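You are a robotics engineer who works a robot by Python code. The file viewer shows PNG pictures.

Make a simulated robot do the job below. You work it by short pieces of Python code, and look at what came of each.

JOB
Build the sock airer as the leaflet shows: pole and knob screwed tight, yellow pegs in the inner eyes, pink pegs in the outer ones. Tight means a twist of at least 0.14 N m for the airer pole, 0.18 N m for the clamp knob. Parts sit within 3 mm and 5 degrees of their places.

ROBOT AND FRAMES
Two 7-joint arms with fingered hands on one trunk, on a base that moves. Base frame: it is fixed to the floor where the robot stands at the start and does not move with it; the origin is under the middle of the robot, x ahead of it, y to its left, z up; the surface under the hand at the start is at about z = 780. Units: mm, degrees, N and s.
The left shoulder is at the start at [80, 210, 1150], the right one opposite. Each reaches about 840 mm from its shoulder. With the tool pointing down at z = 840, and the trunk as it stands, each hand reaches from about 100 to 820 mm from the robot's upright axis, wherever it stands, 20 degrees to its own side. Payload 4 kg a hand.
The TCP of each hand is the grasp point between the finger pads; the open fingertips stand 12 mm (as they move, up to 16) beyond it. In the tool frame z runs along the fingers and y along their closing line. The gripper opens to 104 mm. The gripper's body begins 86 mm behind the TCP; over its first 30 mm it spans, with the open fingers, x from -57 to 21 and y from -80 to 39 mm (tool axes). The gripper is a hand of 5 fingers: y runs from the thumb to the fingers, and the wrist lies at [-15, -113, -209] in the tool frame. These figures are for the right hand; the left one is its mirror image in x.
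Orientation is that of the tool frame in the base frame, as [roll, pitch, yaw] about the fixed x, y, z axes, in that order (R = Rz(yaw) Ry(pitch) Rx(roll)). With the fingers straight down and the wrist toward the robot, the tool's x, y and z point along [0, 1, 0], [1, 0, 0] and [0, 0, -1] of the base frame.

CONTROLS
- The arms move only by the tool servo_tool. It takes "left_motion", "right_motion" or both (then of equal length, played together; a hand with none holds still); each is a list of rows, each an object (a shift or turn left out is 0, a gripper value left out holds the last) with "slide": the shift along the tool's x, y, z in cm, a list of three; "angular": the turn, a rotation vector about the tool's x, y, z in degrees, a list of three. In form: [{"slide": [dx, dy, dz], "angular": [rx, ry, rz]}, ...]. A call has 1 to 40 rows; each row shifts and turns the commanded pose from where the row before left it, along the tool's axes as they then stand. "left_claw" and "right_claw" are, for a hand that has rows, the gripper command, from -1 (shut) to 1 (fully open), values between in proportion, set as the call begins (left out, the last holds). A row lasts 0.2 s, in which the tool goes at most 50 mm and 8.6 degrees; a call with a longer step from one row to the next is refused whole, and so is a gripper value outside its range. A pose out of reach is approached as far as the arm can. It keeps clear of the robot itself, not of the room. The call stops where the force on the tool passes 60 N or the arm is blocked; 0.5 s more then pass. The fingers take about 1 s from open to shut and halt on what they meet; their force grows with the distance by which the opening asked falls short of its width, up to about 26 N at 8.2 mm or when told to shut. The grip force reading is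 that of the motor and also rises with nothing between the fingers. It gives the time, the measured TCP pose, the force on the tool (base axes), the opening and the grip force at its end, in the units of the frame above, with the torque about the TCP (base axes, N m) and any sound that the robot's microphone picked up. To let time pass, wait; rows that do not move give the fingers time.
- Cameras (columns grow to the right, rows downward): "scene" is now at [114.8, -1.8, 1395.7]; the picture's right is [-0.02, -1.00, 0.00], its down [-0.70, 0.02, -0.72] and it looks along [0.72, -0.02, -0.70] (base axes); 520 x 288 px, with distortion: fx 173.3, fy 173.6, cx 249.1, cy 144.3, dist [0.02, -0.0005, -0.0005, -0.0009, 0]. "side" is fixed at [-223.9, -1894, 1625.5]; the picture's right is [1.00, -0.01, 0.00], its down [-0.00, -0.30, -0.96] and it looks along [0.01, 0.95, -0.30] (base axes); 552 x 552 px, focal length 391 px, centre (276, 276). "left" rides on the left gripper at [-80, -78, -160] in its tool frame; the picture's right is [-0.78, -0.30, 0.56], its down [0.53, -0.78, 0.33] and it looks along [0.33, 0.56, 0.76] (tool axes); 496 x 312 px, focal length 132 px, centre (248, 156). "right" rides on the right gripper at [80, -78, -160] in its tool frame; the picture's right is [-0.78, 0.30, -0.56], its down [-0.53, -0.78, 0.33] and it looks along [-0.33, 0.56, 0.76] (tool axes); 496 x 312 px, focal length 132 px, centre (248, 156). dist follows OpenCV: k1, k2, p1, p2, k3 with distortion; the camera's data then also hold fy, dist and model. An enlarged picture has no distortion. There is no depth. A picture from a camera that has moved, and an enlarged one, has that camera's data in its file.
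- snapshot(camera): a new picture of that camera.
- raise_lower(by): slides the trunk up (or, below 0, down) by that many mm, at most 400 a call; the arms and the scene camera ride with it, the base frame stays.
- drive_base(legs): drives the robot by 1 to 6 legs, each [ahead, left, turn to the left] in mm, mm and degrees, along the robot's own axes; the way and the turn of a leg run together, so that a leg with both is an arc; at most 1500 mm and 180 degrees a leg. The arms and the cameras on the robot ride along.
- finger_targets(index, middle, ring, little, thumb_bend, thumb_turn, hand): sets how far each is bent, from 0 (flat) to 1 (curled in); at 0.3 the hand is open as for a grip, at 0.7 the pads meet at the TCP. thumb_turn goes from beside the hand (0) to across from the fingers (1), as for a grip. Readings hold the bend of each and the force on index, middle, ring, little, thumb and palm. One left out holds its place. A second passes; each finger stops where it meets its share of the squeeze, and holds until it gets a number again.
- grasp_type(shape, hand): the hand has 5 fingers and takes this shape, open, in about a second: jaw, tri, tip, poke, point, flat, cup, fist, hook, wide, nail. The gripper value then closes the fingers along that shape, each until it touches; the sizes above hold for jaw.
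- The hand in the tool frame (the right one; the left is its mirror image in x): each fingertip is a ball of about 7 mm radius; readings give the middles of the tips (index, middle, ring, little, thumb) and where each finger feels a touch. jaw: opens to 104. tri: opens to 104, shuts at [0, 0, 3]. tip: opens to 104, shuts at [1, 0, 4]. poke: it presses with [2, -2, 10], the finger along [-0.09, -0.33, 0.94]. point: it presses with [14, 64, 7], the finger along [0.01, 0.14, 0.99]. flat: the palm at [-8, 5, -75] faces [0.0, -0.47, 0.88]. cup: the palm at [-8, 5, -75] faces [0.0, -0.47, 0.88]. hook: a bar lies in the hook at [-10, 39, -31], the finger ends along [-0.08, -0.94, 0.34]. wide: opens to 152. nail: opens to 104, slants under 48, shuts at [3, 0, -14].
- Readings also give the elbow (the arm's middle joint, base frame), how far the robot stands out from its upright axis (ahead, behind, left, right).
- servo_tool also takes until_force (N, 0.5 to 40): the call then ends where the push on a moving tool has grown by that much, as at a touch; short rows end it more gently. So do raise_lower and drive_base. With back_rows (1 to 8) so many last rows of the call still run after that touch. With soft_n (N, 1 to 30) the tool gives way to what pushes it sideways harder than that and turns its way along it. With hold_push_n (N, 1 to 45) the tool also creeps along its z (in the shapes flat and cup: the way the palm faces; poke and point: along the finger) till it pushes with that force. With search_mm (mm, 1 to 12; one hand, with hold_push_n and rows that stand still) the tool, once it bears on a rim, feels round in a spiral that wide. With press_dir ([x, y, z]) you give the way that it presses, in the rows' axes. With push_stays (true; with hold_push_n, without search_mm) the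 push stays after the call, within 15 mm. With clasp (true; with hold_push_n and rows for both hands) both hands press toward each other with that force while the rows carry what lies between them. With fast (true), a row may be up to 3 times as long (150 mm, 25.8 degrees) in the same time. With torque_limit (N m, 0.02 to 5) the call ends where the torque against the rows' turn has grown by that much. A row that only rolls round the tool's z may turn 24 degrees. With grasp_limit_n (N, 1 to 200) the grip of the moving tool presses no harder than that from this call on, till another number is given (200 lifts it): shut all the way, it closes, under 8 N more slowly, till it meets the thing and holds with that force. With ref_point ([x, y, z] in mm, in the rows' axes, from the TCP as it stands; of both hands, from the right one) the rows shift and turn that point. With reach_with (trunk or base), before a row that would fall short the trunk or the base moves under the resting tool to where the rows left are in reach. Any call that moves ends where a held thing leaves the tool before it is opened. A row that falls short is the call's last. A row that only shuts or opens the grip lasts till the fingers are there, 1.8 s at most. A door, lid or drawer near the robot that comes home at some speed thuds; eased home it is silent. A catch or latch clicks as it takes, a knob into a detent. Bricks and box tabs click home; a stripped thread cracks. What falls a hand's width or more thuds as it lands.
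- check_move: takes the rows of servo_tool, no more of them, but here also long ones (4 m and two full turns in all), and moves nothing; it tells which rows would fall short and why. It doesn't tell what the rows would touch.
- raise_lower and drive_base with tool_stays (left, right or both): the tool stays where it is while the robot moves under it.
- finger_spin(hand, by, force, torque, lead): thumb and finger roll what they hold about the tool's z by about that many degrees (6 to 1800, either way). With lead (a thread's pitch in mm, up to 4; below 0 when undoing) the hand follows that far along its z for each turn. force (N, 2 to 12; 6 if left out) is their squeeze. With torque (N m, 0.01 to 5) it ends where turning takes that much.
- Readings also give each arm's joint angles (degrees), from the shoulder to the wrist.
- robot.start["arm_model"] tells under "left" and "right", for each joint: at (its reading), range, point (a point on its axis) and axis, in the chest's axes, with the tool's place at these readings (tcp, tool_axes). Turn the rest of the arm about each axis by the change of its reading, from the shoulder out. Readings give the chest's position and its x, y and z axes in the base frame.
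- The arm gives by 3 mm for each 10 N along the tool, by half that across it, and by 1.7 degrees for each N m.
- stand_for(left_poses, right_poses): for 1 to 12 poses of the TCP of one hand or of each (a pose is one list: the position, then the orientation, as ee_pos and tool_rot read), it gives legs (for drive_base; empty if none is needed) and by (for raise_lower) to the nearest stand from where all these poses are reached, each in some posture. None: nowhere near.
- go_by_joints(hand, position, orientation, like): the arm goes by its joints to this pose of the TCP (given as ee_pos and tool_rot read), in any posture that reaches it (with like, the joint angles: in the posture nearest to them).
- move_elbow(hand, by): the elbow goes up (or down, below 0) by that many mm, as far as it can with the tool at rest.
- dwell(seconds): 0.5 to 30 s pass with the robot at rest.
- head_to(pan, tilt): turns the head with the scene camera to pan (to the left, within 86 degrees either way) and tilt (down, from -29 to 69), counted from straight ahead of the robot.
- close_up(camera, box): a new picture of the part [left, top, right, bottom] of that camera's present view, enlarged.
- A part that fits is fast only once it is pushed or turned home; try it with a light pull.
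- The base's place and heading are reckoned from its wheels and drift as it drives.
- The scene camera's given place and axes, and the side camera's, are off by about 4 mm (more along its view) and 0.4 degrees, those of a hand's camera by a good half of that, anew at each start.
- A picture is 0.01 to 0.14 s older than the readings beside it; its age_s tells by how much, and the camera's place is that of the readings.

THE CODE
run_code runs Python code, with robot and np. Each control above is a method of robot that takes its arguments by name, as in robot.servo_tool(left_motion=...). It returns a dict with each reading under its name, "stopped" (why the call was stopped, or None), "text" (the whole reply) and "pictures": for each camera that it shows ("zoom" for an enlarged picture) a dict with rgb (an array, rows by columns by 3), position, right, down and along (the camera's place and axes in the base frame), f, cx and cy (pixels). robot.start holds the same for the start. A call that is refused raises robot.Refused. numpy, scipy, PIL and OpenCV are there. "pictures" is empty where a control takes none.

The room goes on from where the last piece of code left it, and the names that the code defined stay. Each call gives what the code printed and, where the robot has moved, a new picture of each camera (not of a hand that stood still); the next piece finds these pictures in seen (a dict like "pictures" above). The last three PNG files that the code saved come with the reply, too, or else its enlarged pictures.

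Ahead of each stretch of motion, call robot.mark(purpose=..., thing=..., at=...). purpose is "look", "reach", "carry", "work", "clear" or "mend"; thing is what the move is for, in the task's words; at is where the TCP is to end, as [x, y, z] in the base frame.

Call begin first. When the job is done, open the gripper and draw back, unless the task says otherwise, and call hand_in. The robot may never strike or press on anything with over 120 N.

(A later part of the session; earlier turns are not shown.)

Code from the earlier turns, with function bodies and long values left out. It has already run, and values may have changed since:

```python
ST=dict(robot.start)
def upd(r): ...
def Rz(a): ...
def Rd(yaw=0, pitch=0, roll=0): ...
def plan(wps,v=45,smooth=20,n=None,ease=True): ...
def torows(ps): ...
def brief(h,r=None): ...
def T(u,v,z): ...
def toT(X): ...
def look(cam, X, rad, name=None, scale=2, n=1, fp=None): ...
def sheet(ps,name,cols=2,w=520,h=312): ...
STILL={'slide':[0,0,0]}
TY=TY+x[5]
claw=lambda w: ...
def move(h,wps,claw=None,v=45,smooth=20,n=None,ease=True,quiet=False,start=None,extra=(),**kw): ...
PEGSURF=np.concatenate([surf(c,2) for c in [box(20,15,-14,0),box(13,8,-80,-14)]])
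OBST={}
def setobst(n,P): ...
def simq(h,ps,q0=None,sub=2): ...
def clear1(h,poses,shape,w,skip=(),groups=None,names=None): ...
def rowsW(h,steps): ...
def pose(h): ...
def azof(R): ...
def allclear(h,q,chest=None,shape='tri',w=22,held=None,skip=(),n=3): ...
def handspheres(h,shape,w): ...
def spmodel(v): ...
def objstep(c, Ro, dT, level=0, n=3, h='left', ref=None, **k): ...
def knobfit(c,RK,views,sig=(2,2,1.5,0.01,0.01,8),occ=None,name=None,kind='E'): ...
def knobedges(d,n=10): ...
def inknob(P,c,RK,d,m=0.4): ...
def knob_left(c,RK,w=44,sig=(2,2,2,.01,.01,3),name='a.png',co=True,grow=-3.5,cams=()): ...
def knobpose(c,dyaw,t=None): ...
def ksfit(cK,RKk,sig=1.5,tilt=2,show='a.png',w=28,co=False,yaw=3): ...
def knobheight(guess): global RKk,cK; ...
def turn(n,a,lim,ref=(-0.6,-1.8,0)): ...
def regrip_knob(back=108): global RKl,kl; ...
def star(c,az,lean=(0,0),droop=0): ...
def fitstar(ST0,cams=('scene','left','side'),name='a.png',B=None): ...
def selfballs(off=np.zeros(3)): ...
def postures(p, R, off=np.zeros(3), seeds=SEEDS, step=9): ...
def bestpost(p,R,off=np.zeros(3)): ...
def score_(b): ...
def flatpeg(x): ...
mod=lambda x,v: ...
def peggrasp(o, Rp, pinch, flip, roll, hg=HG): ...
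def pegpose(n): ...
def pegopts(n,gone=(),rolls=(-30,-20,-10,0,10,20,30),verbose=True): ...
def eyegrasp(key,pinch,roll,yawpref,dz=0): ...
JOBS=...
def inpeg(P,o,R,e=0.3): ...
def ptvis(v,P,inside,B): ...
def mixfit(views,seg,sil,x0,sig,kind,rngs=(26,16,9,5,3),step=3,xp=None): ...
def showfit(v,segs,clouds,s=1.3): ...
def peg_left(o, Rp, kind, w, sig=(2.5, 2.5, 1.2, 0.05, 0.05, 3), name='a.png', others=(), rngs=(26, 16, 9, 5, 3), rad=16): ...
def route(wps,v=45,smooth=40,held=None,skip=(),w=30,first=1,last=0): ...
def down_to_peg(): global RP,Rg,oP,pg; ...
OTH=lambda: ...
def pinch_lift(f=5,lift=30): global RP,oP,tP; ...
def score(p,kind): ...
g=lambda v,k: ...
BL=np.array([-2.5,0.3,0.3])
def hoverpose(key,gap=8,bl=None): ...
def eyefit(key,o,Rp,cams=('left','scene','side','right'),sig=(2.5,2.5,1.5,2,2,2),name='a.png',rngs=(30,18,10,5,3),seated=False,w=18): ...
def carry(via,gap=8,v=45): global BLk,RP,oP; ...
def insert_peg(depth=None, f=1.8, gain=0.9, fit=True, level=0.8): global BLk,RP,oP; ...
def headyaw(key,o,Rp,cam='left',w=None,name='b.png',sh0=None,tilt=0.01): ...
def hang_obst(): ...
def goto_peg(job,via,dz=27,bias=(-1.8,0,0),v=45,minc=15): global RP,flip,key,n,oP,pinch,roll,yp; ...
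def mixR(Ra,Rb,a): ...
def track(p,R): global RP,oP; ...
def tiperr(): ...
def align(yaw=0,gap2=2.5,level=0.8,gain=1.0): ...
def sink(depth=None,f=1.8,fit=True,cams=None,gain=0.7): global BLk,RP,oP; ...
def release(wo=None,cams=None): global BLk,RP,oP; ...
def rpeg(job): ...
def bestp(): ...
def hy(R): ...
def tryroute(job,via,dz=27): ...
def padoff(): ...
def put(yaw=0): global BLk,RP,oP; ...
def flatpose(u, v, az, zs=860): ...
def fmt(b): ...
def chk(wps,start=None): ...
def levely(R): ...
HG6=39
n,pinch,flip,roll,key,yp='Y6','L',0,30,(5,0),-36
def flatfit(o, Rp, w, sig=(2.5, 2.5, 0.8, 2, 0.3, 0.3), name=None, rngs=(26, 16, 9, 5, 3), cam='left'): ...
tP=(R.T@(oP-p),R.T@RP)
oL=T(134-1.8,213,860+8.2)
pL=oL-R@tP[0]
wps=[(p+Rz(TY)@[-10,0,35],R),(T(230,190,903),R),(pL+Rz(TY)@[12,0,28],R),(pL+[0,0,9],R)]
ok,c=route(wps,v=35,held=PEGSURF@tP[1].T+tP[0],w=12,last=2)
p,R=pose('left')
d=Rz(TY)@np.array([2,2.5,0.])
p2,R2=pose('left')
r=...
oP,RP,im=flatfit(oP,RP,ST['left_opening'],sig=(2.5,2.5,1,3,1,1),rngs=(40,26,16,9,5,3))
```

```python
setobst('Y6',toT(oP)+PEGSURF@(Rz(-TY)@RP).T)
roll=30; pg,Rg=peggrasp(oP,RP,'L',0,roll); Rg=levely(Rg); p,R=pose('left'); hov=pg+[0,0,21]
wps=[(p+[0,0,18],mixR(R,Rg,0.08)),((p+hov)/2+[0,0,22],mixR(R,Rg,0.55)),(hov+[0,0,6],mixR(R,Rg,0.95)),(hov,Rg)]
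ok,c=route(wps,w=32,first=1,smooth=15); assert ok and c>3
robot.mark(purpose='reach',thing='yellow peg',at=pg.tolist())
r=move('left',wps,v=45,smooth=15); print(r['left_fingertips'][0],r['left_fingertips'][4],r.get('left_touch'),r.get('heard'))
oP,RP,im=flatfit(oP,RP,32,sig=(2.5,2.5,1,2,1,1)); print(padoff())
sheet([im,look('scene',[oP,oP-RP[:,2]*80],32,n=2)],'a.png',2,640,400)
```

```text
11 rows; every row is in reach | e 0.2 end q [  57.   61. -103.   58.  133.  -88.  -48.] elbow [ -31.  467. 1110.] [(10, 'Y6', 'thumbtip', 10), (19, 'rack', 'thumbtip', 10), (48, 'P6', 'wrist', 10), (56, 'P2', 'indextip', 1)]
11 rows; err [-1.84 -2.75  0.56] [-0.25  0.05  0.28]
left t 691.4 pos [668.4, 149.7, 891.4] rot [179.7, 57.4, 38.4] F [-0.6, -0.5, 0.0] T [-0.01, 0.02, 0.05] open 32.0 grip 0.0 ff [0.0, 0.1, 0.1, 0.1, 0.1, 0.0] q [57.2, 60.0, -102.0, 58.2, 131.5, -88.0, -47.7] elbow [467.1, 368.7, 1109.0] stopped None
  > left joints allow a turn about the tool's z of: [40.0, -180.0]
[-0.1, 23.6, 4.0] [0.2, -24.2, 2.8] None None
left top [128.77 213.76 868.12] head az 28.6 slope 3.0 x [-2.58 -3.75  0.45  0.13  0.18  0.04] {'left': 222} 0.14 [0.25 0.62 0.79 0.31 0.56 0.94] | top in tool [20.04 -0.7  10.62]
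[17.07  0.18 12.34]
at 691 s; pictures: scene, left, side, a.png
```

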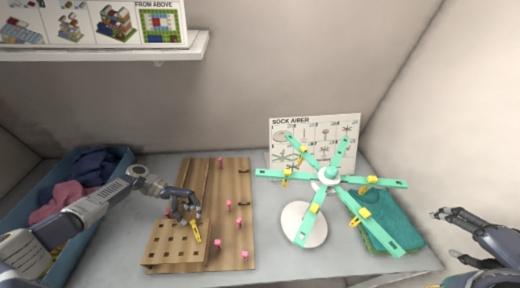

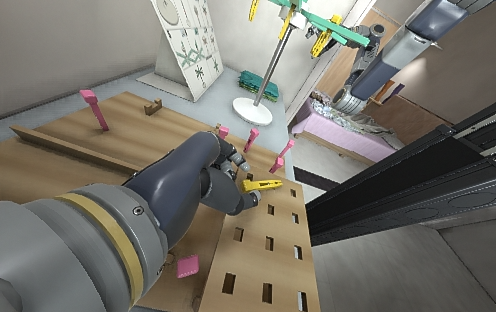

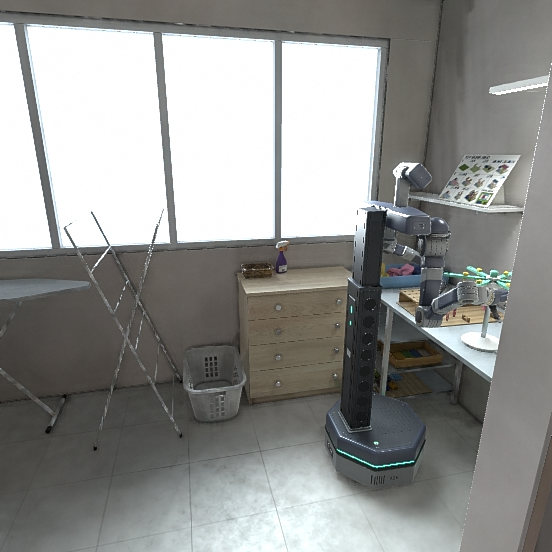

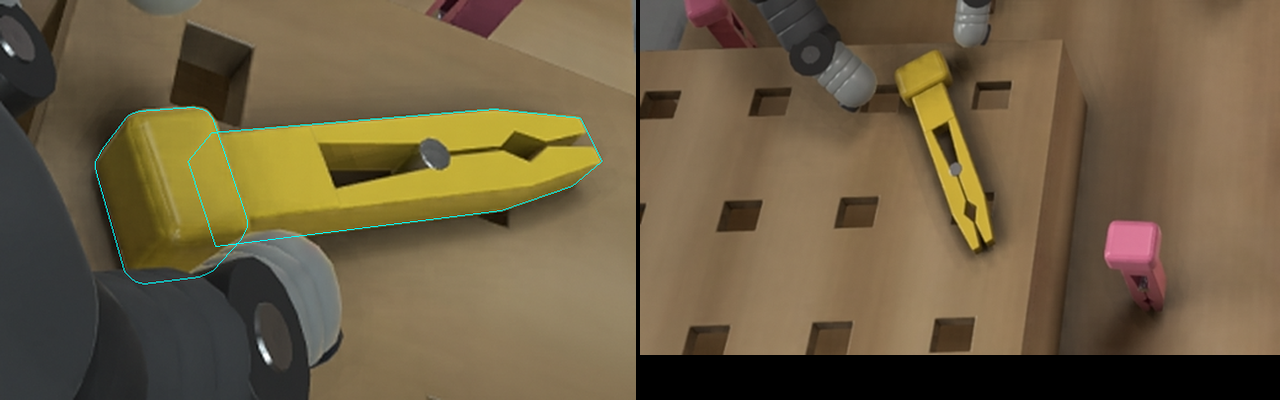

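```python
pg,_=peggrasp(oP,RP,'L',0,roll); pg=pg+[0,0,1.3]; p,R=pose('left'); d=pg-p
seq=[(p,R)]+[(p+np.r_[d[:2]*a,d[2]*b],Rg) for a,b in ((0.6,0.2),(1,0.5),(1,0.75),(1,0.9),(1,1))]
r=upd(robot.servo_tool(left_motion=torows(seq),until_force=2.5)); brief('left'); print(r['left_fingertips'][0],r['left_fingertips'][4],r.get('left_touch'),r.get('heard'))
oP,RP,im=flatfit(oP,RP,32,sig=(2,2,1,1,.5,.5)); p,R=pose('left'); print(padoff(),'tips in peg frame',[RP.T@(p+R@np.array(t)-oP) for t in (r['left_fingertips'][0],r['left_fingertips'][4])])
sheet([im,look('scene',[oP,oP-RP[:,2]*30],25,n=2)],'a.png',2,640,400)
```

```text
left t 693.2 pos [667.7, 149.1, 872.1] rot [-179.5, 57.1, 38.5] F [0.0, 0.1, 1.3] T [0.0, 0.0, 0.0] open 31.8 grip 0.0 ff [0.9, 0.1, 0.1, 0.0, 0.3, 0.0] q [55.6, 58.3, -102.0, 55.2, 130.2, -88.1, -49.7] elbow [472.4, 366.6, 1101.7] stopped stopped in row 5 (left hand): the force on the tool changed by as much as was asked; the commanded pose now lies on the row's line, as far along as the tool got
[-0.1, 23.6, 4.0] [0.2, -24.2, 2.8] [[4.7, 24.0, 10.9], None, None, None, [5.9, -25.3, 11.6]] None
left top [129.26 214.34 868.27] head az 28.5 slope 3.0 x [ 0.34  0.72  0.12 -0.13  0.05  0.02] {'left': 287} 0.2 [0.17 0.5  0.64 0.25 0.36 0.49] | top in tool [ 5.51 -1.48  0.5 ]
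[ 2.52 -0.54  2.2 ] tips in peg frame [array([25.06, -3.03, -5.96]), array([-22.74,  -3.54,  -4.52])]
at 693 s; pictures: scene, left, side, a.png
```

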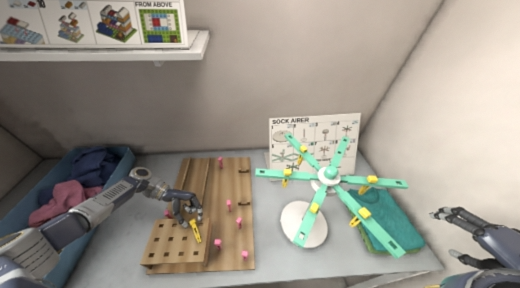

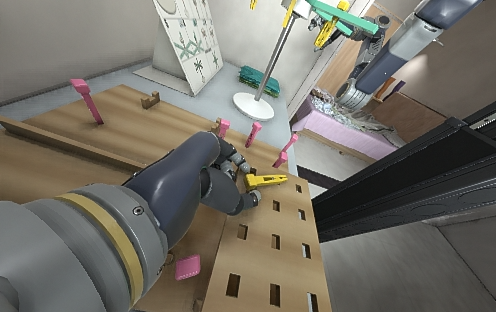

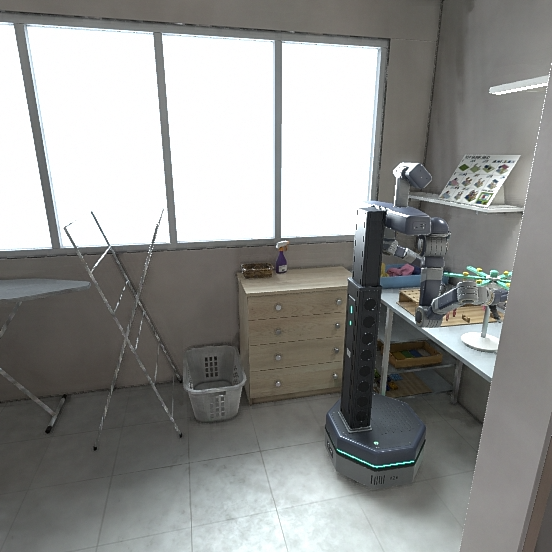

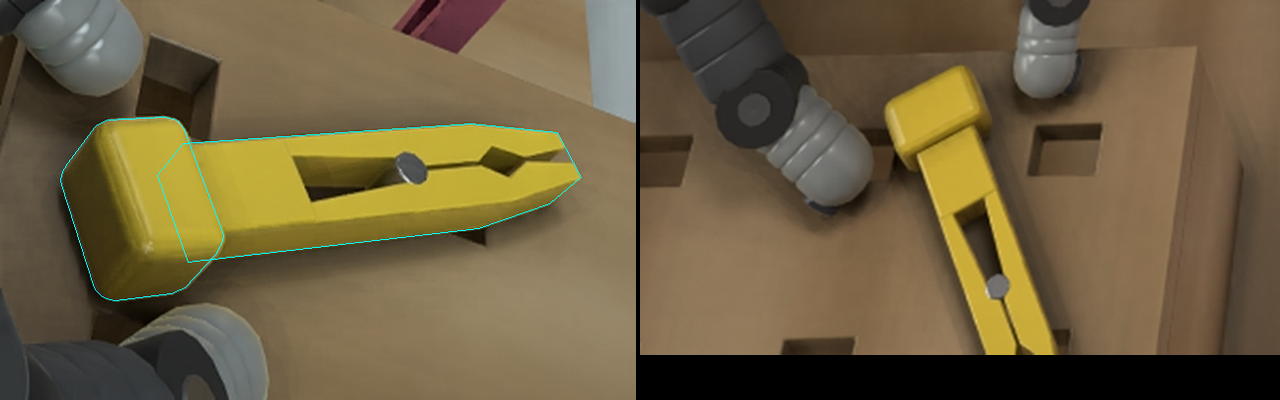

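```python
r=upd(robot.servo_tool(left_motion=[STILL],left_claw=-1,grasp_limit_n=7.5))
for i in range(3):
    if min(ST['left_finger forces'][0],ST['left_finger forces'][4])>4: break
    r=upd(robot.servo_tool(left_motion=[STILL]*2))
print(i,r['left_finger forces'],r['left_opening'],r['left_fingertips'][0],r['left_fingertips'][4],r.get('left_touch'),r.get('heard'))
assert min(ST['left_finger forces'][0],ST['left_finger forces'][4])>2.5
p,R=pose('left'); tP=(R.T@(oP-p),R.T@RP); OBST.pop('Y6',None)
robot.mark(purpose='carry',thing='yellow peg into its eye',at=eyegrasp(key,pinch,roll,yp)[0].tolist())
r=upd(robot.servo_tool(left_motion=rowsW('left',[(0,0,a) for a in (4,9,7)]))); print(r['left_finger forces'],r['left_opening'],r['left_fingertips'][0],r['left_fingertips'][4],r.get('left_touch'),r.get('heard'))
p,R=pose('left'); oP,RP,im=peg_left(p+R@tP[0],R@tP[1],'Y',20,sig=(1.5,1.5,1.5,6,6,6),name=None,rngs=(50,36,26,16,9,5,3),rad=22); print(Rz(-TY)@RP); print(R.T@RP)
sheet([im,look('scene',[oP,oP-RP[:,2]*80],32,n=2)],'a.png',2,640,400)
```

```text
2 [3.0, 0.0, 0.1, 0.1, 3.2, 0.0] 14.6 [-0.2, 13.8, 4.1] [-1.3, -18.3, 2.8] [[-0.2, 8.6, 5.3], None, None, None, [0.0, -12.1, 4.3]] None
[3.0, 0.0, 0.0, 0.0, 3.0, 0.0] 14.5 [-0.2, 13.8, 4.1] [-0.3, -17.9, 2.9] [[0.1, 8.6, 3.9], None, None, None, [-0.3, -10.7, 3.4]] None
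peg: pad point in tool [ 1.86 -1.28  5.83] top [129.84 214.1  888.73] az -61.9 lean [50.37 26.83] {'left': 230} 0.13 [0.2  0.74 1.   0.53 0.35 2.66]
[[ 0.47  0.07  0.88]
 [-0.88  0.05  0.47]
 [-0.01 -1.    0.09]]
[[ 0.    0.88  0.47]
 [ 1.   -0.    0.  ]
 [ 0.01  0.47 -0.88]]
at 697 s; pictures: scene, left, side, a.png
```

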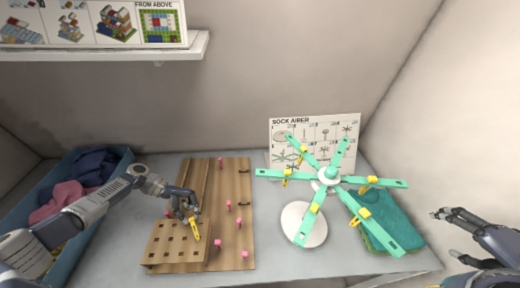

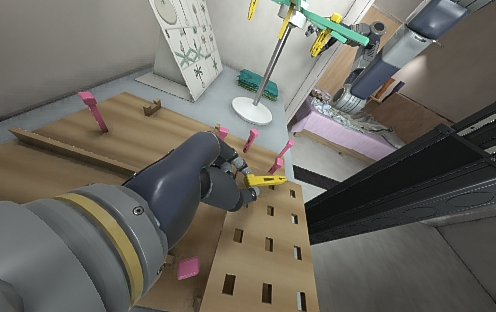

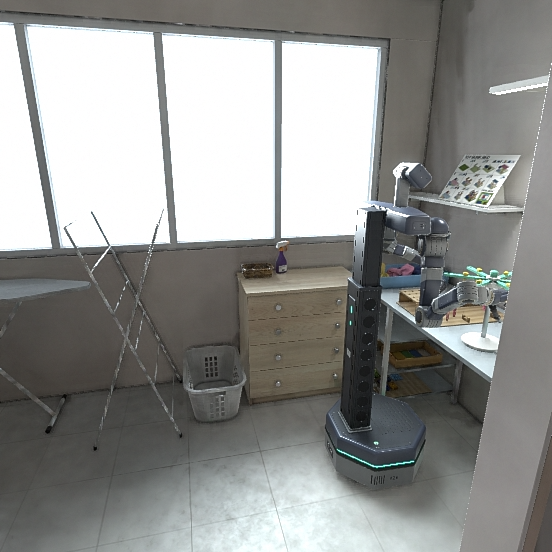

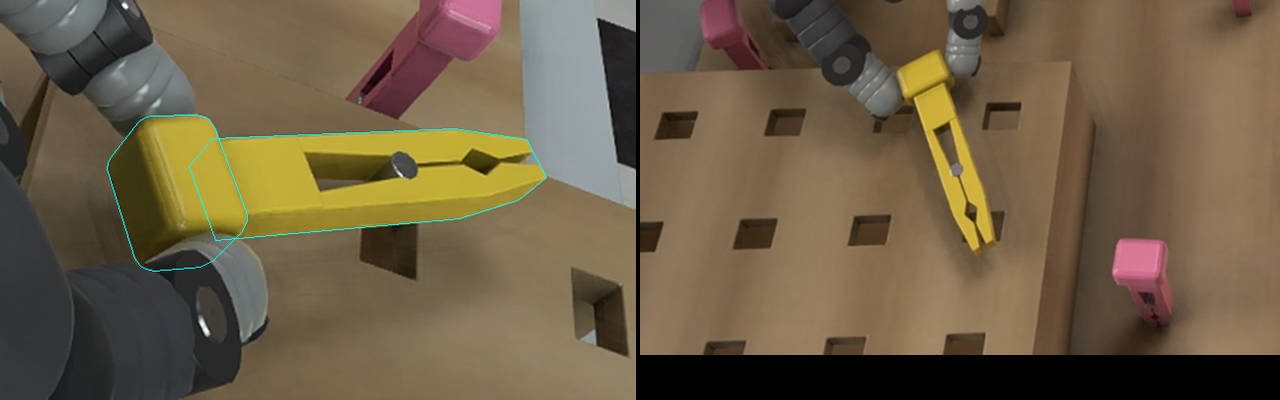

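```python
p,R=pose('left'); tP=(R.T@(oP-p),R.T@RP); hp=hoverpose(key,10); Rh=hp[1]; print(toT(hp[0]),hy(Rh))
via=[(p+[0,0,35],mixR(R,Rh,0.2)),(T(150,150,1010),mixR(R,Rh,0.62)),(T(165,85,1140),mixR(R,Rh,0.9)),(T(180,10,1215),mixR(R,Rh,0.97)),(T(222,-200,1225),Rh)]
route(via+[(hp[0]+[0,0,16],hp[1]),hp,(hp[0]-[0,0,75],hp[1])],held=PEGSURF@tP[1].T+tP[0],w=20,last=4)
ps=plan([pose('left')]+via+[(hp[0]+[0,0,16],hp[1]),hp],v=45,smooth=40); print(np.round([a[0] for a in simq('left',ps,sub=1)]))
```

```text
[ 232.42 -273.38 1183.17] -37.058171564541
23 rows; every row is in reach | e 0.3 end q [ -49.  100. -109.   31.   67.  -77.   37.] elbow [  47.   26. 1312.] [(23, 'rack', 'held', 1), (32, 'placed', 'held', 13), (38, 'hung', 'held', 17), (43, 'P2', 'held', 1), (54, 'knobtop', 'held', 18)]
[[  59.   61. -101.   64.  129.  -85.  -45.]
 [  63.   64. -102.   72.  126.  -80.  -41.]
 [  67.   68. -102.   82.  122.  -73.  -37.]
 [  69.   72. -102.   92.  117.  -66.  -30.]
 [  69.   77. -102.  100.  112.  -59.  -22.]
 [  67.   82. -102.  108.  105.  -53.  -12.]
 [  65.   89. -101.  114.   96.  -48.    1.]
 [  60.   97.  -99.  120.   86.  -46.   17.]
 [  54.  104.  -94.  124.   80.  -50.   32.]
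 [  47.  112.  -88.  124.   79.  -58.   43.]
 [  39.  120.  -84.  122.   81.  -65.   49.]
 [  30.  124.  -82.  117.   83.  -74.   50.]
 [  20.  124.  -81.  109.   83.  -82.   50.]
 [   9.  124.  -83.  100.   81.  -87.   49.]
 [  -2.  124.  -88.   91.   80.  -88.   48.]
 [ -12.  122.  -93.   81.   78.  -89.   46.]
 [ -21.  119.  -97.   70.   76.  -89.   43.]
 [ -31.  116. -101.   56.   73.  -88.   39.]
 [ -41.  112. -104.   42.   71.  -86.   34.]
 [ -48.  108. -106.   30.   69.  -83.   31.]
 [ -52.  106. -106.   24.   69.  -82.   29.]]
at 697 s; pictures: scene, side
```

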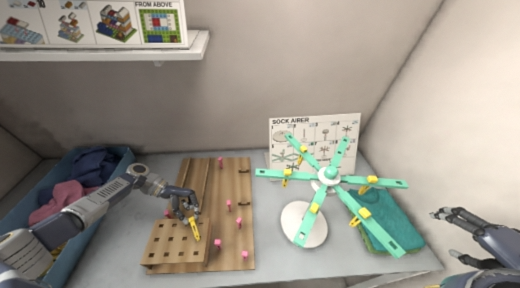

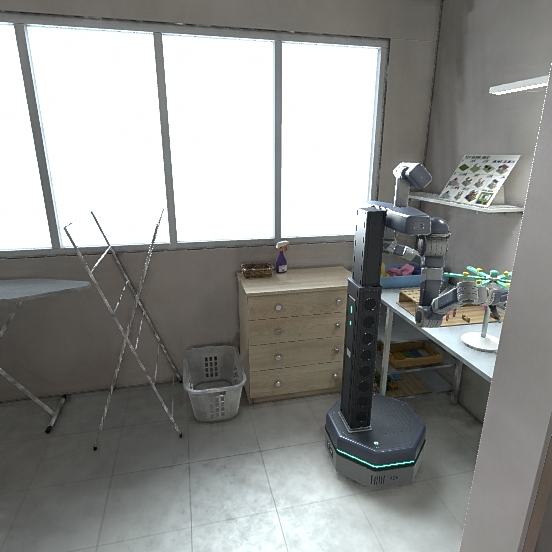

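```python
r=move('left',via+[(hp[0]+[0,0,16],hp[1]),hp],v=45,smooth=40); assert not r['stopped']; print(r['left_fingertips'][0],r['left_fingertips'][4],r.get('heard'))
p,R=pose('left'); oP,RP,im=peg_left(p+R@tP[0],R@tP[1],'Y',20,sig=(1.2,1.2,1.2,6,6,3),name='b.png',rngs=(50,36,26,16,9,5,3),rad=24); tP=(R.T@(oP-p),R.T@RP)
CAMS=('left','scene','right'); oP,RP,BLk=eyefit(key,oP-BL,RP,cams=CAMS); yw=headyaw(key,oP,RP,name=None)[0]
```

```text
21 rows; err [ 1.12  3.92 -0.24] [-0.23 -0.09  0.06]
left t 702.0 pos [855.3, -308.5, 1185.0] rot [179.5, -27.7, 63.1] F [-0.3, 0.4, -1.4] T [0.0, 0.05, -0.02] open 17.3 grip 3.0 ff [3.0, 0.0, 0.0, 0.0, 3.1, 0.0] q [-49.5, 100.5, -81.9, 27.0, 44.9, -86.5, 27.0] elbow [619.3, -53.0, 1307.3] stopped None
  > left joints allow a turn about the tool's z of: [20.0, 0.0]
[-0.8, 13.7, 4.2] [-0.5, -16.9, 1.4] None
peg: pad point in tool [ 2.14 -0.34  5.21] top [ 236.79 -266.05 1185.31] az -37.4 lean [2.41 0.23] {'left': 237} 0.27 [0.79 0.53 0.55 0.54 0.35 2.27]
tip-eye (out,left,up) [-1.   -0.2  10.53] top-eye [ 1.7   2.15 90.18] axis at eye [-1.36 -0.51] lean [1.94 1.69] yaw -0.8
   {'left': 172, 'right': 83} {'left': 222, 'right': 132} 0.3 sd [1.08 0.65 0.44 0.63 0.43 1.73] shifts [-0.24  2.33  0.   -0.31 -0.09  2.84]
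left (5, 0) yaw -1.0 top-eye [ 1.75  2.23 90.16] {} {'left': 174} 0.54 sd 0.50
at 702 s; pictures: scene, left, side, b.png, a.png
```

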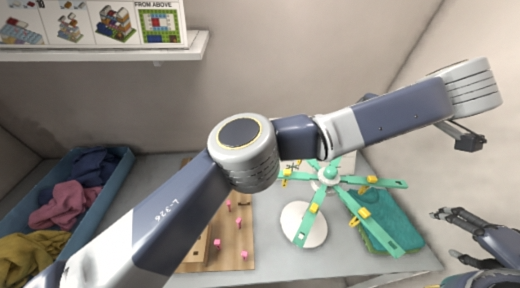

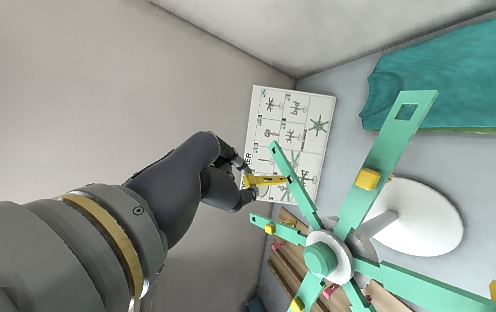

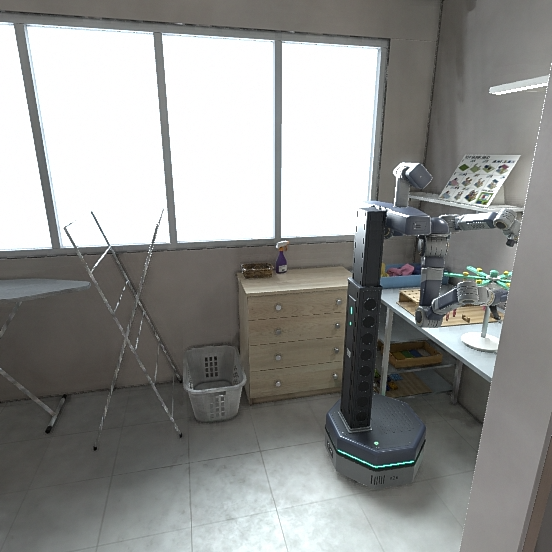

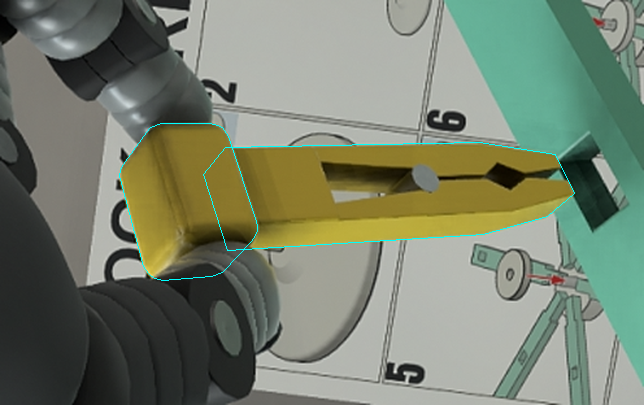

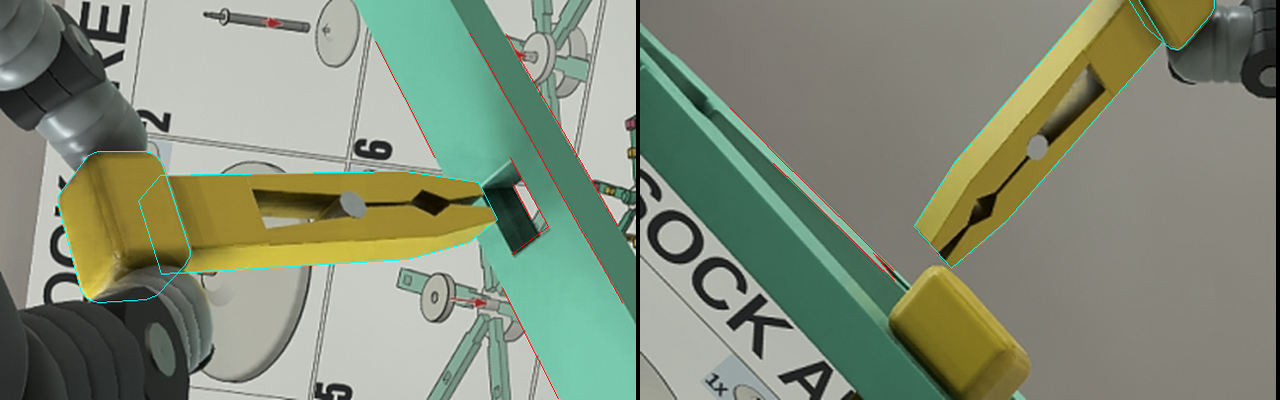

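```python
align(0,gap2=3.5); oP,RP,BLk=eyefit(key,oP,RP,cams=CAMS); yw=headyaw(key,oP,RP,name=None)[0]
```

```text
align rv [ 0.5 -2.   0. ] tip now [ 0.91 -2.01  6.16] None [-0.8, 13.7, 4.2] [-0.5, -16.9, 1.4]
tip-eye (out,left,up) [ 0.34 -1.67  5.23] top-eye [ 0.73 -1.15 84.96] axis at eye [ 0.32 -1.71] lean [0.28 0.38] yaw -1.0
   {'left': 157, 'right': 90} {'left': 231, 'right': 139} 0.31 sd [0.87 0.56 0.51 0.6  0.41 1.69] shifts [ 0.75  2.55  1.51 -0.32  0.35  2.69]
left (5, 0) yaw -1.2 top-eye [ 0.72 -1.18 84.96] {} {'left': 167} 0.39 sd 0.44
at 703 s; pictures: scene, left, side, a.png
```

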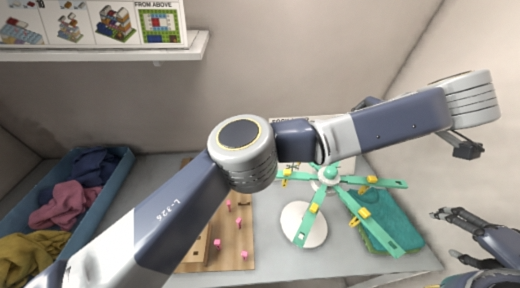

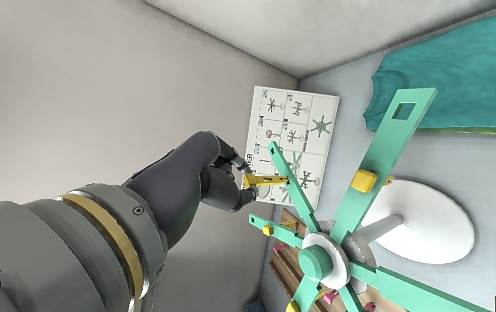

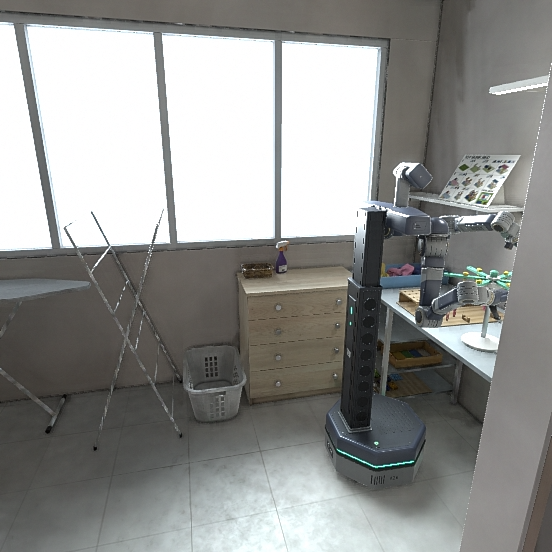

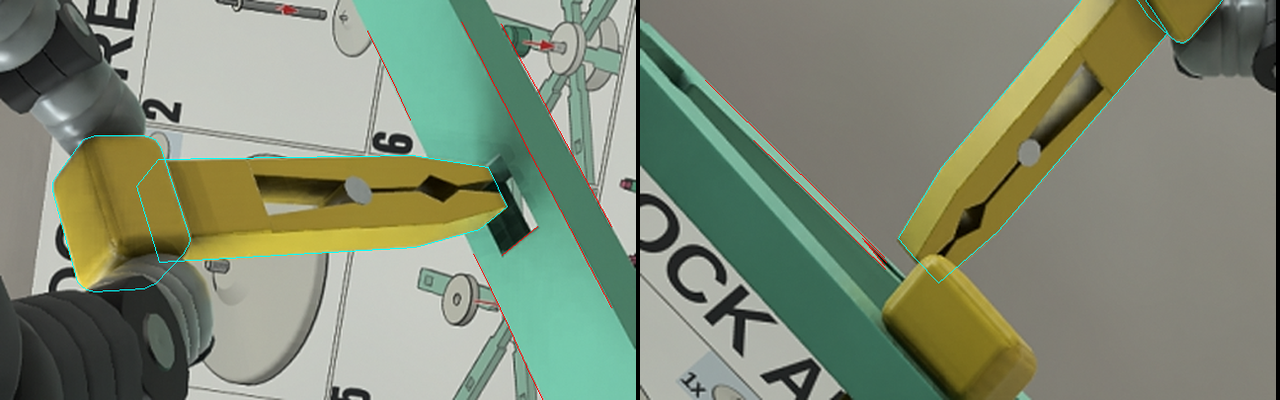

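```python
sink(depth=8,gain=0.9,f=1.5)
```

```text
4 rows; sank 14.7 of 13.2 side err [-1.07 -1.18] None [-0.8, -1.2, 0.3] [3.1, 0.0, 0.0, 0.0, 3.0, 0.0] [[-0.8, 9.0, 4.3], None, None, None, [-0.7, -10.6, 3.1]] None
tip-eye (out,left,up) [-0.89 -0.48 -9.23] top-eye [-0.43 -0.33 70.5 ] axis at eye [-0.84 -0.47] lean [0.33 0.11] yaw -1.0
   {'left': 137, 'right': 86} {'left': 220, 'right': 120} 0.32 sd [1.37 0.87 0.48 0.99 0.6  1.73] shifts [ 0.15  1.43  0.87  0.33 -0.19  2.77]
at 704 s; pictures: scene, left, side, a.png
```

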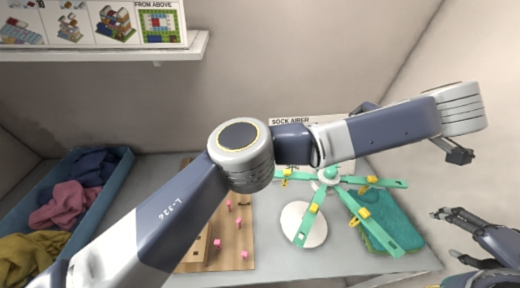

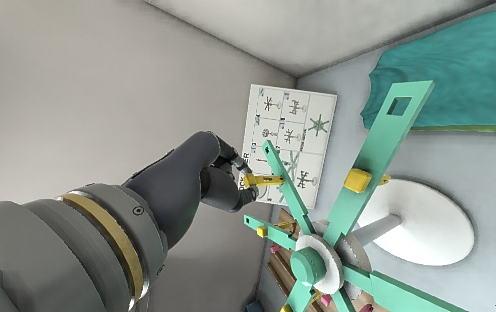

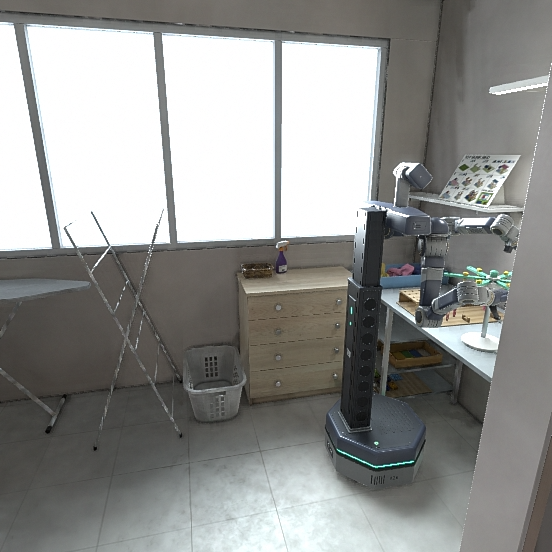

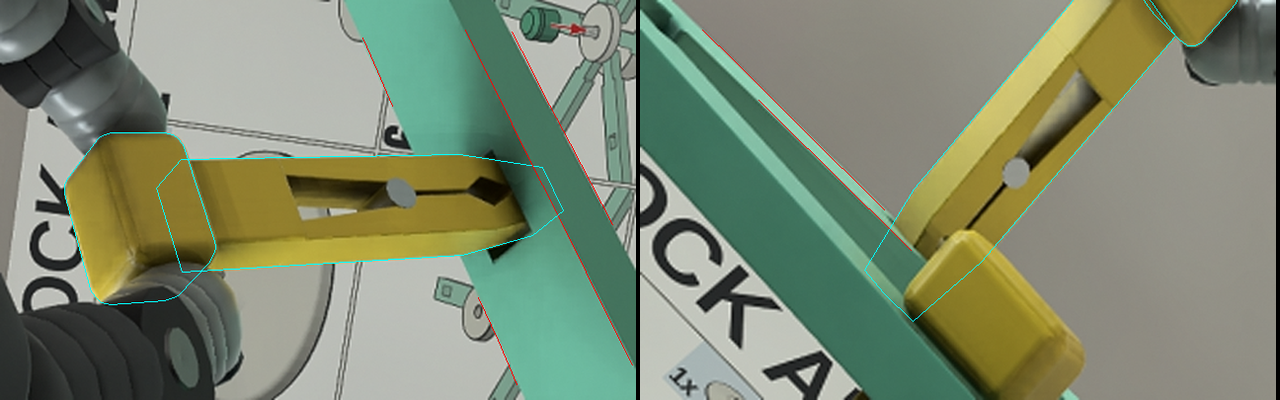

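```python
sink(); yw=headyaw(key,oP,RP,name=None)[0]
```

```text
13 rows; sank 53.0 of 57.2 side err [0.23 1.32] stopped in row 13 (lef [1.1, -1.0, 1.8] [3.7, 0.0, 0.1, 0.1, 3.4, 0.0] [[-0.1, 9.3, 3.8], None, None, None, [0.6, -12.2, 3.5]] None
tip-eye (out,left,up) [ -1.3    0.05 -62.82] top-eye [-1.21  0.75 16.91] axis at eye [-1.23  0.6 ] lean [0.06 0.5 ] yaw -0.5
   {'left': 150, 'right': 61} {'left': 175, 'right': 94} 0.21 sd [1.35 0.78 0.29 0.64 0.45 1.75] shifts [ 0.53  1.26  0.67  0.07 -0.14  2.6 ]
left (5, 0) yaw 0.8 top-eye [-1.3   0.64 16.94] {'left': 54} {'left': 131} 0.28 sd 0.59
at 707 s; pictures: scene, left, side, a.png
```

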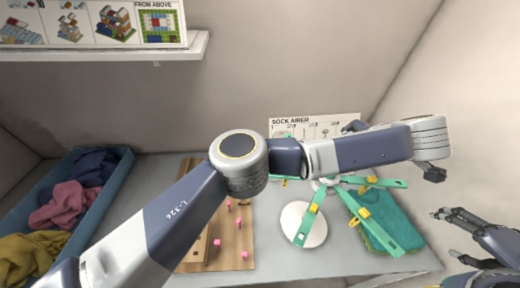

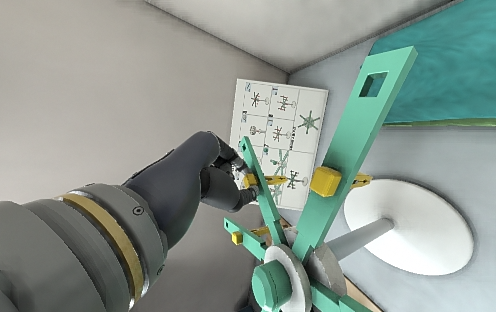

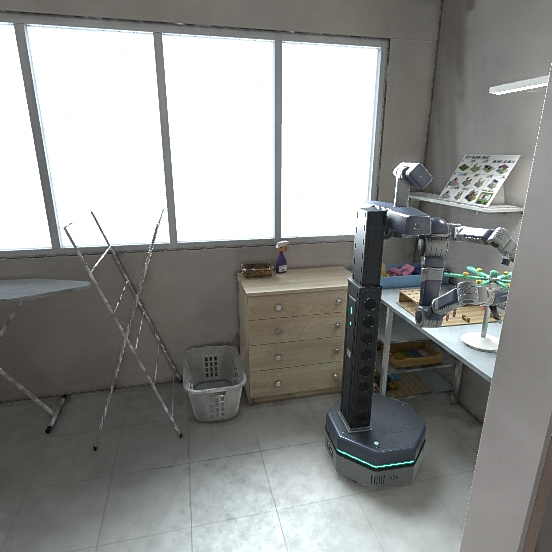

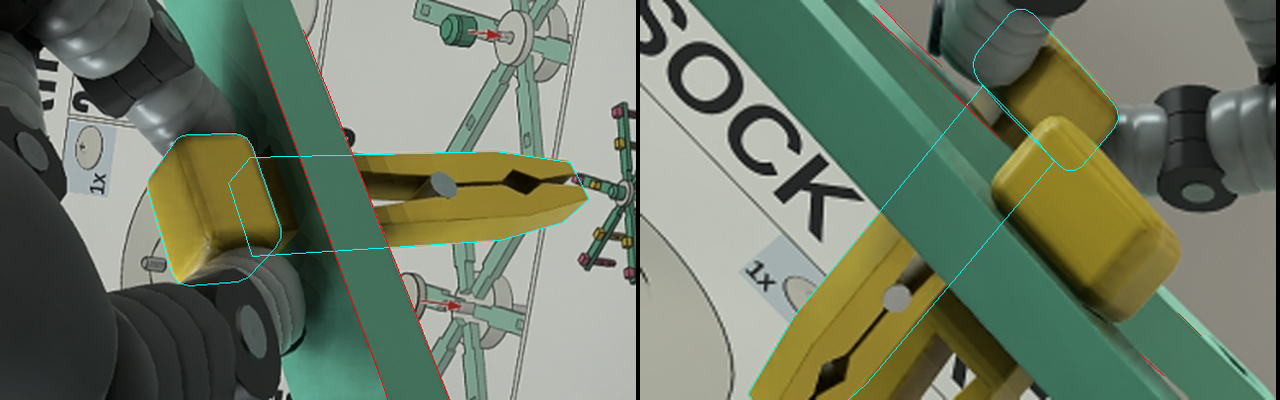

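```python
release(); headyaw(key,oP,RP,name=None)
hang_obst(); p,R=pose('left'); Rg=rpeg(JOBS[6])
via=[(T(205,-170,1175),mixR(R,Rg,0.25)),(T(140,20,1160),mixR(R,Rg,0.7)),(T(130,60,1040),None)]
tryroute(JOBS[6],via); print(ST['left_opening'])
```

```text
33.5 [0.0, 0.0, 0.0, 0.0, 1.1, 0.0] None
tip-eye (out,left,up) [ -0.81   0.07 -65.82] top-eye [-0.24  0.24 13.91] axis at eye [-0.34  0.21] lean [0.41 0.12] yaw 0.3
   {'left': 150, 'right': 55} {'left': 211, 'right': 105} 0.24 sd [0.69 0.5  0.28 0.47 0.3  2.19] shifts [-0.58  1.69  0.71 -0.64  0.48  2.49]
left (5, 0) yaw 0.5 top-eye [-0.33  0.09 14.01] {'left': 86} {'left': 312} 0.4 sd 0.29
every row is in reach
16 rows; every row is in reach | e 0.3 end q [ 72.  14. -88. 101.  51. -73. -13.] elbow [-155.  311.  964.] [(21, 'placed', 'indextip', 8), (35, 'P3', 'thumbtip', 13), (42, 'knobtop', 'thumbtip', 2), (48, 'hung', 'thumbtip', 5), (55, 'pole', 'thumbtip', 2)]
33.5
at 709 s; pictures: scene, left, side, a.png
```

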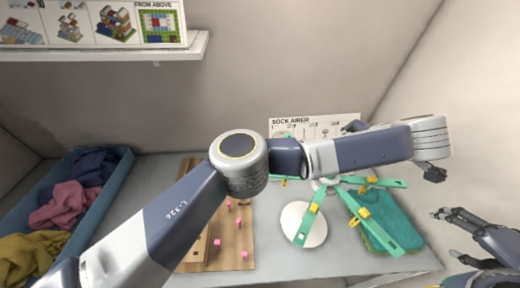

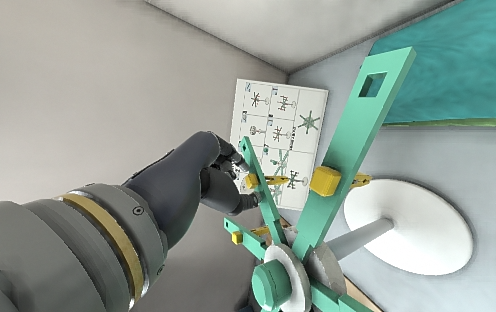

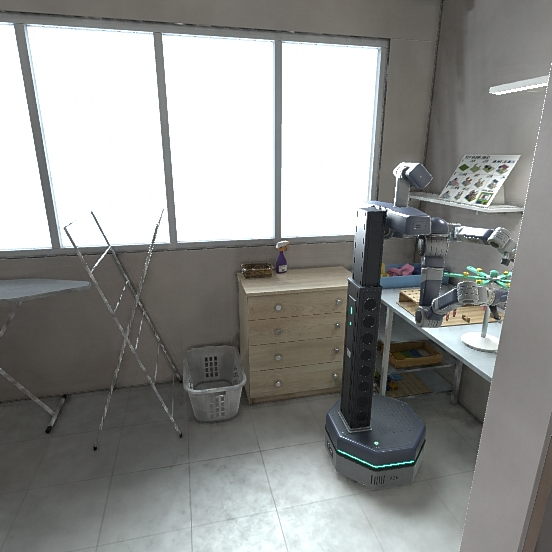

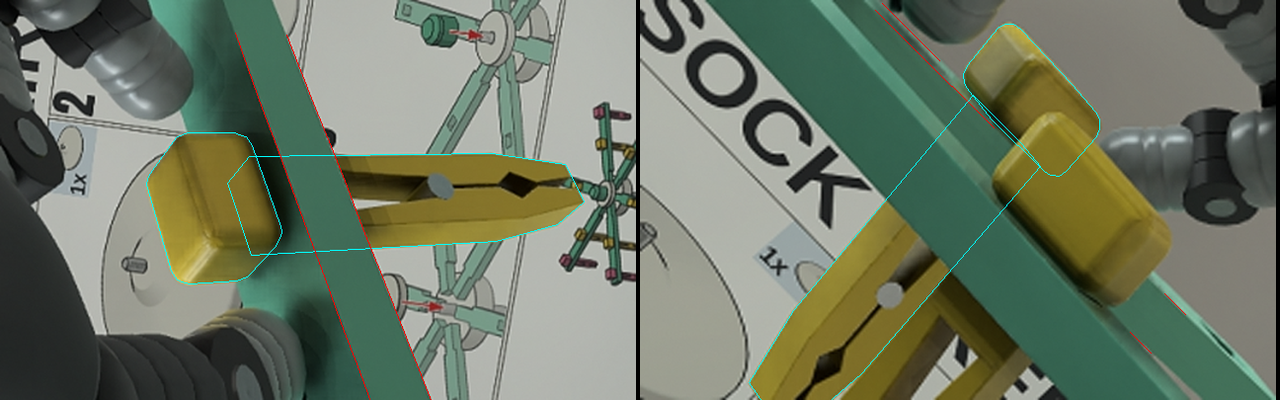

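```python
for r_ in (-36,-28,-20,-12,-4):
    a=eyegrasp((5,1),'L',r_,-36,100); b=eyegrasp((5,1),'L',r_,-36,0); a2=eyegrasp((5,1),'L',r_,-36,76)
    bb=bestpost(*a2); b0=bestpost(*b)
    print(r_,chk([(p+[0,0,90],R),(T(230,-230,1215),a[1]),a,b]),fmt(bb),fmt(b0),allclear('left',b0[0],shape='tip',w=33,n=2,skip=('placed',)) if b0 else None)
via=[(T(205,-170,1175),mixR(R,Rg,0.25)),(T(135,40,1160),mixR(R,Rg,0.7)),(T(122,75,1040),None)]
tryroute(JOBS[6],via)
```

```text
-36 every row is in reach ('q', [-34.0, 90.0, -31.0, 20.0, 58.0, -64.0, 18.0], 'mg 18 self 101 air 107', [93.0, 73.0, 1238.0]) ('q', [-27.0, 89.0, -82.0, 25.0, 106.0, -48.0, 19.0], 'mg 23 self 131 air 79', [115.0, 113.0, 1249.0]) [(22, 'hung', 'thumb'), (108, 'hub', 'thumb')]
-28 every row is in reach ('q', [-37.0, 94.0, -35.0, 16.0, 54.0, -65.0, 18.0], 'mg 14 self 92 air 124', [86.0, 61.0, 1257.0]) ('q', [-35.0, 83.0, -35.0, 23.0, 52.0, -60.0, 19.0], 'mg 21 self 100 air 72', [88.0, 72.0, 1204.0]) [(22, 'hung', 'thumb'), (108, 'hub', 'thumb')]
-20 every row is in reach ('q', [-41.0, 98.0, -39.0, 10.0, 50.0, -65.0, 17.0], 'mg 8 self 79 air 145', [73.0, 46.0, 1279.0]) ('q', [-38.0, 86.0, -39.0, 20.0, 48.0, -61.0, 20.0], 'mg 18 self 90 air 87', [82.0, 59.0, 1220.0]) [(23, 'hung', 'thumb'), (108, 'hub', 'thumb')]
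-12 every row is in reach ('q', [-46.0, 102.0, -81.0, 2.0, 84.0, -64.0, 15.0], 'mg 0 self 69 air 175', [57.0, 35.0, 1315.0]) ('q', [-42.0, 89.0, -43.0, 16.0, 44.0, -62.0, 20.0], 'mg 14 self 78 air 101', [72.0, 44.0, 1237.0]) [(23, 'hung', 'thumb'), (109, 'hub', 'thumb')]
-4 every row is in reach None ('q', [-47.0, 93.0, -47.0, 8.0, 40.0, -62.0, 19.0], 'mg 6 self 61 air 102', [56.0, 25.0, 1255.0]) [(23, 'hung', 'thumb'), (109, 'hub', 'thumb')]
every row is in reach
17 rows; every row is in reach | e 0.2 end q [ 71.  13. -86. 101.  49. -74. -14.] elbow [-158.  302.  962.] [(33, 'P3', 'indextip', 14), (35, 'placed', 'indextip', 9), (42, 'knobtop', 'thumbtip', 2), (48, 'hung', 'thumbtip', 5), (55, 'pole', 'thumbtip', 2)]
at 709 s; pictures: scene, side
```

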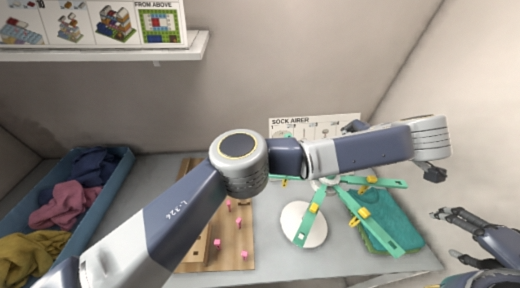

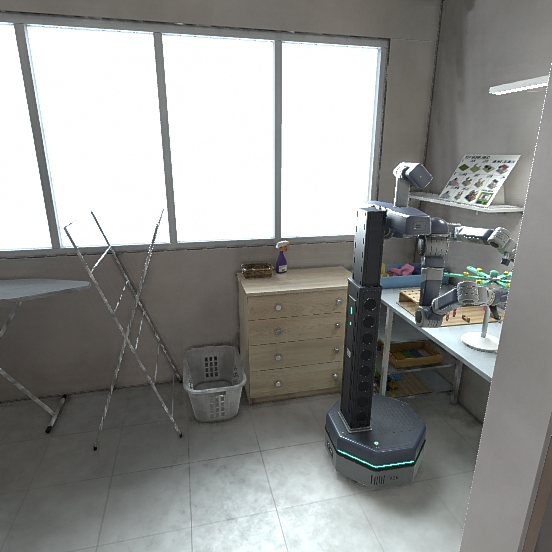

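```python
o_,R_=pegpose('P3')
for r_ in (-28,-36,-42):
    g=peggrasp(o_,R_,'L',1,r_); b=bestpost(*g); print(r_,clear1('left',[g],'tip',35,skip=('P3',)),fmt(b))
    g=eyegrasp((5,1),'L',r_,-36,0); b=bestpost(*g); print('   ',allclear('left',b[0],shape='tip',w=33,n=4))
# sight line of the hand camera to the tip, past the thumb
S,G=handspheres('left','tip',18); S=S[np.isin(G,['thumb','thumbtip'])]
for r_ in (-5,-10,-15,-20,-28,-36,-42,-48):
    Rh_=Rd(0,0,r_); tip=Rh_.T@np.array([0,0,-74.])+[0,-0.9,3.5]; c=np.array([-80,-78,-160.]); d=(tip-c)/np.linalg.norm(tip-c)
    print(r_,round((np.linalg.norm(np.cross(S[:,:3]-c,d),axis=1)-S[:,3]).min(),1),end=' | ')
```

```text
-28 (13.8, 'P4', 'curled') ('q', [65.0, 42.0, -105.0, 101.0, 66.0, -50.0, 4.0], 'mg 42 self 224 air 116', [-91.0, 427.0, 1035.0])
    [(-3, 'placed', 'thumbtip'), (22, 'hung', 'thumb'), (108, 'hub', 'thumb'), (112, 'knobtop', 'thumb')]
-36 (4.6, 'P4', 'curled') ('q', [65.0, 43.0, -105.0, 96.0, 80.0, -48.0, -4.0], 'mg 42 self 244 air 125', [-89.0, 431.0, 1038.0])
    [(-3, 'placed', 'thumbtip'), (22, 'hung', 'thumb'), (108, 'hub', 'thumb'), (113, 'knobtop', 'thumb')]
-42 (-2.2, 'P4', 'curled') ('q', [65.0, 43.0, -104.0, 91.0, 90.0, -49.0, -10.0], 'mg 42 self 260 air 135', [-89.0, 430.0, 1038.0])
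    [(-3, 'placed', 'thumbtip'), (22, 'hung', 'thumb'), (108, 'hub', 'thumb'), (112, 'knobtop', 'thumb')]
-5 10.9 | -10 6.7 | -15 2.7 | -20 -0.9 | -28 -4.4 | -36 -8.1 | -42 -9.6 | -48 -11.2 |
at 709 s; pictures: none, as the robot has not moved
```

```python
def goto_peg(job,via,dz=27,bias=(-1.8,0,0),v=45,minc=15,wo=None):
    global n,pinch,flip,roll,key,yp,oP,RP
    n,pinch,flip,roll,key,yp=job; hang_obst(); w=wo or ST['left_opening']
    oP,RP=pegpose(n); oP=oP+Rz(TY)@np.array(bias,float); pg,Rg=peggrasp(oP,RP,pinch,flip,roll); hov=(pg+[0,0,dz],Rg); p,R=pose('left')
    wps=[(p+[0,0,45],R)]+[(a,Rg if b is None else b) for a,b in via]+[(hov[0]+[0,0,45],Rg),hov]
    ok,c=route(wps,w=int(round(w)),last=1,first=2,v=v); assert ok and c>minc
    robot.mark(purpose='reach',thing=('yellow' if n[0]=='Y' else 'pink')+' peg',at=pg.tolist())
    r=move('left',wps,v=v,smooth=40,claw=claw(wo) if wo else None); assert not r['stopped']; print(r['left_fingertips'][0],r['left_fingertips'][4],r.get('heard'))
    oP,RP,im=peg_left(oP,RP,n[0],ST['left_opening'],others=OTH(),name=None)
    sheet([im,look('scene',oP,45,n=2)],'a.png',2,640,400)
goto_peg(JOBS[6],via,wo=35,minc=10)
```

```text
16 rows; every row is in reach | e 0.2 end q [ 67.  16. -83. 105.  51. -77.  -8.] elbow [-147.  315.  965.] [(30, 'P3', 'indextip', 14), (33, 'placed', 'indextip', 9), (40, 'knobtop', 'thumbtip', 2), (49, 'hung', 'thumbtip', 5), (53, 'pole', 'thumbtip', 2)]
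16 rows; err [1.27 1.59 0.7 ] [ 0.26 -0.15  0.21]
left t 712.1 pos [699.1, -6.1, 892.0] rot [-180.0, 27.7, 60.5] F [-0.7, -0.1, 0.4] T [-0.03, 0.02, 0.01] open 35.2 grip 0.1 ff [0.0, 0.0, 0.0, 0.1, 0.0, 0.1] q [67.1, 14.8, -81.9, 105.2, 50.1, -77.6, -9.3] elbow [376.6, 198.0, 963.8] stopped None
  > left joints allow a turn about the tool's z of: [180.0, -150.0]
[-0.3, 25.2, 4.6] [-0.1, -26.0, 2.5] None
peg: pad point in tool [10.22  0.25 29.31] top [130.71  49.46 865.85] az 140.7 lean [-0. -0.] {'left': 113} 0.53 [0.42 0.28 1.07 0.05 0.05 1.18]
at 712 s; pictures: scene, left, side, a.png
```

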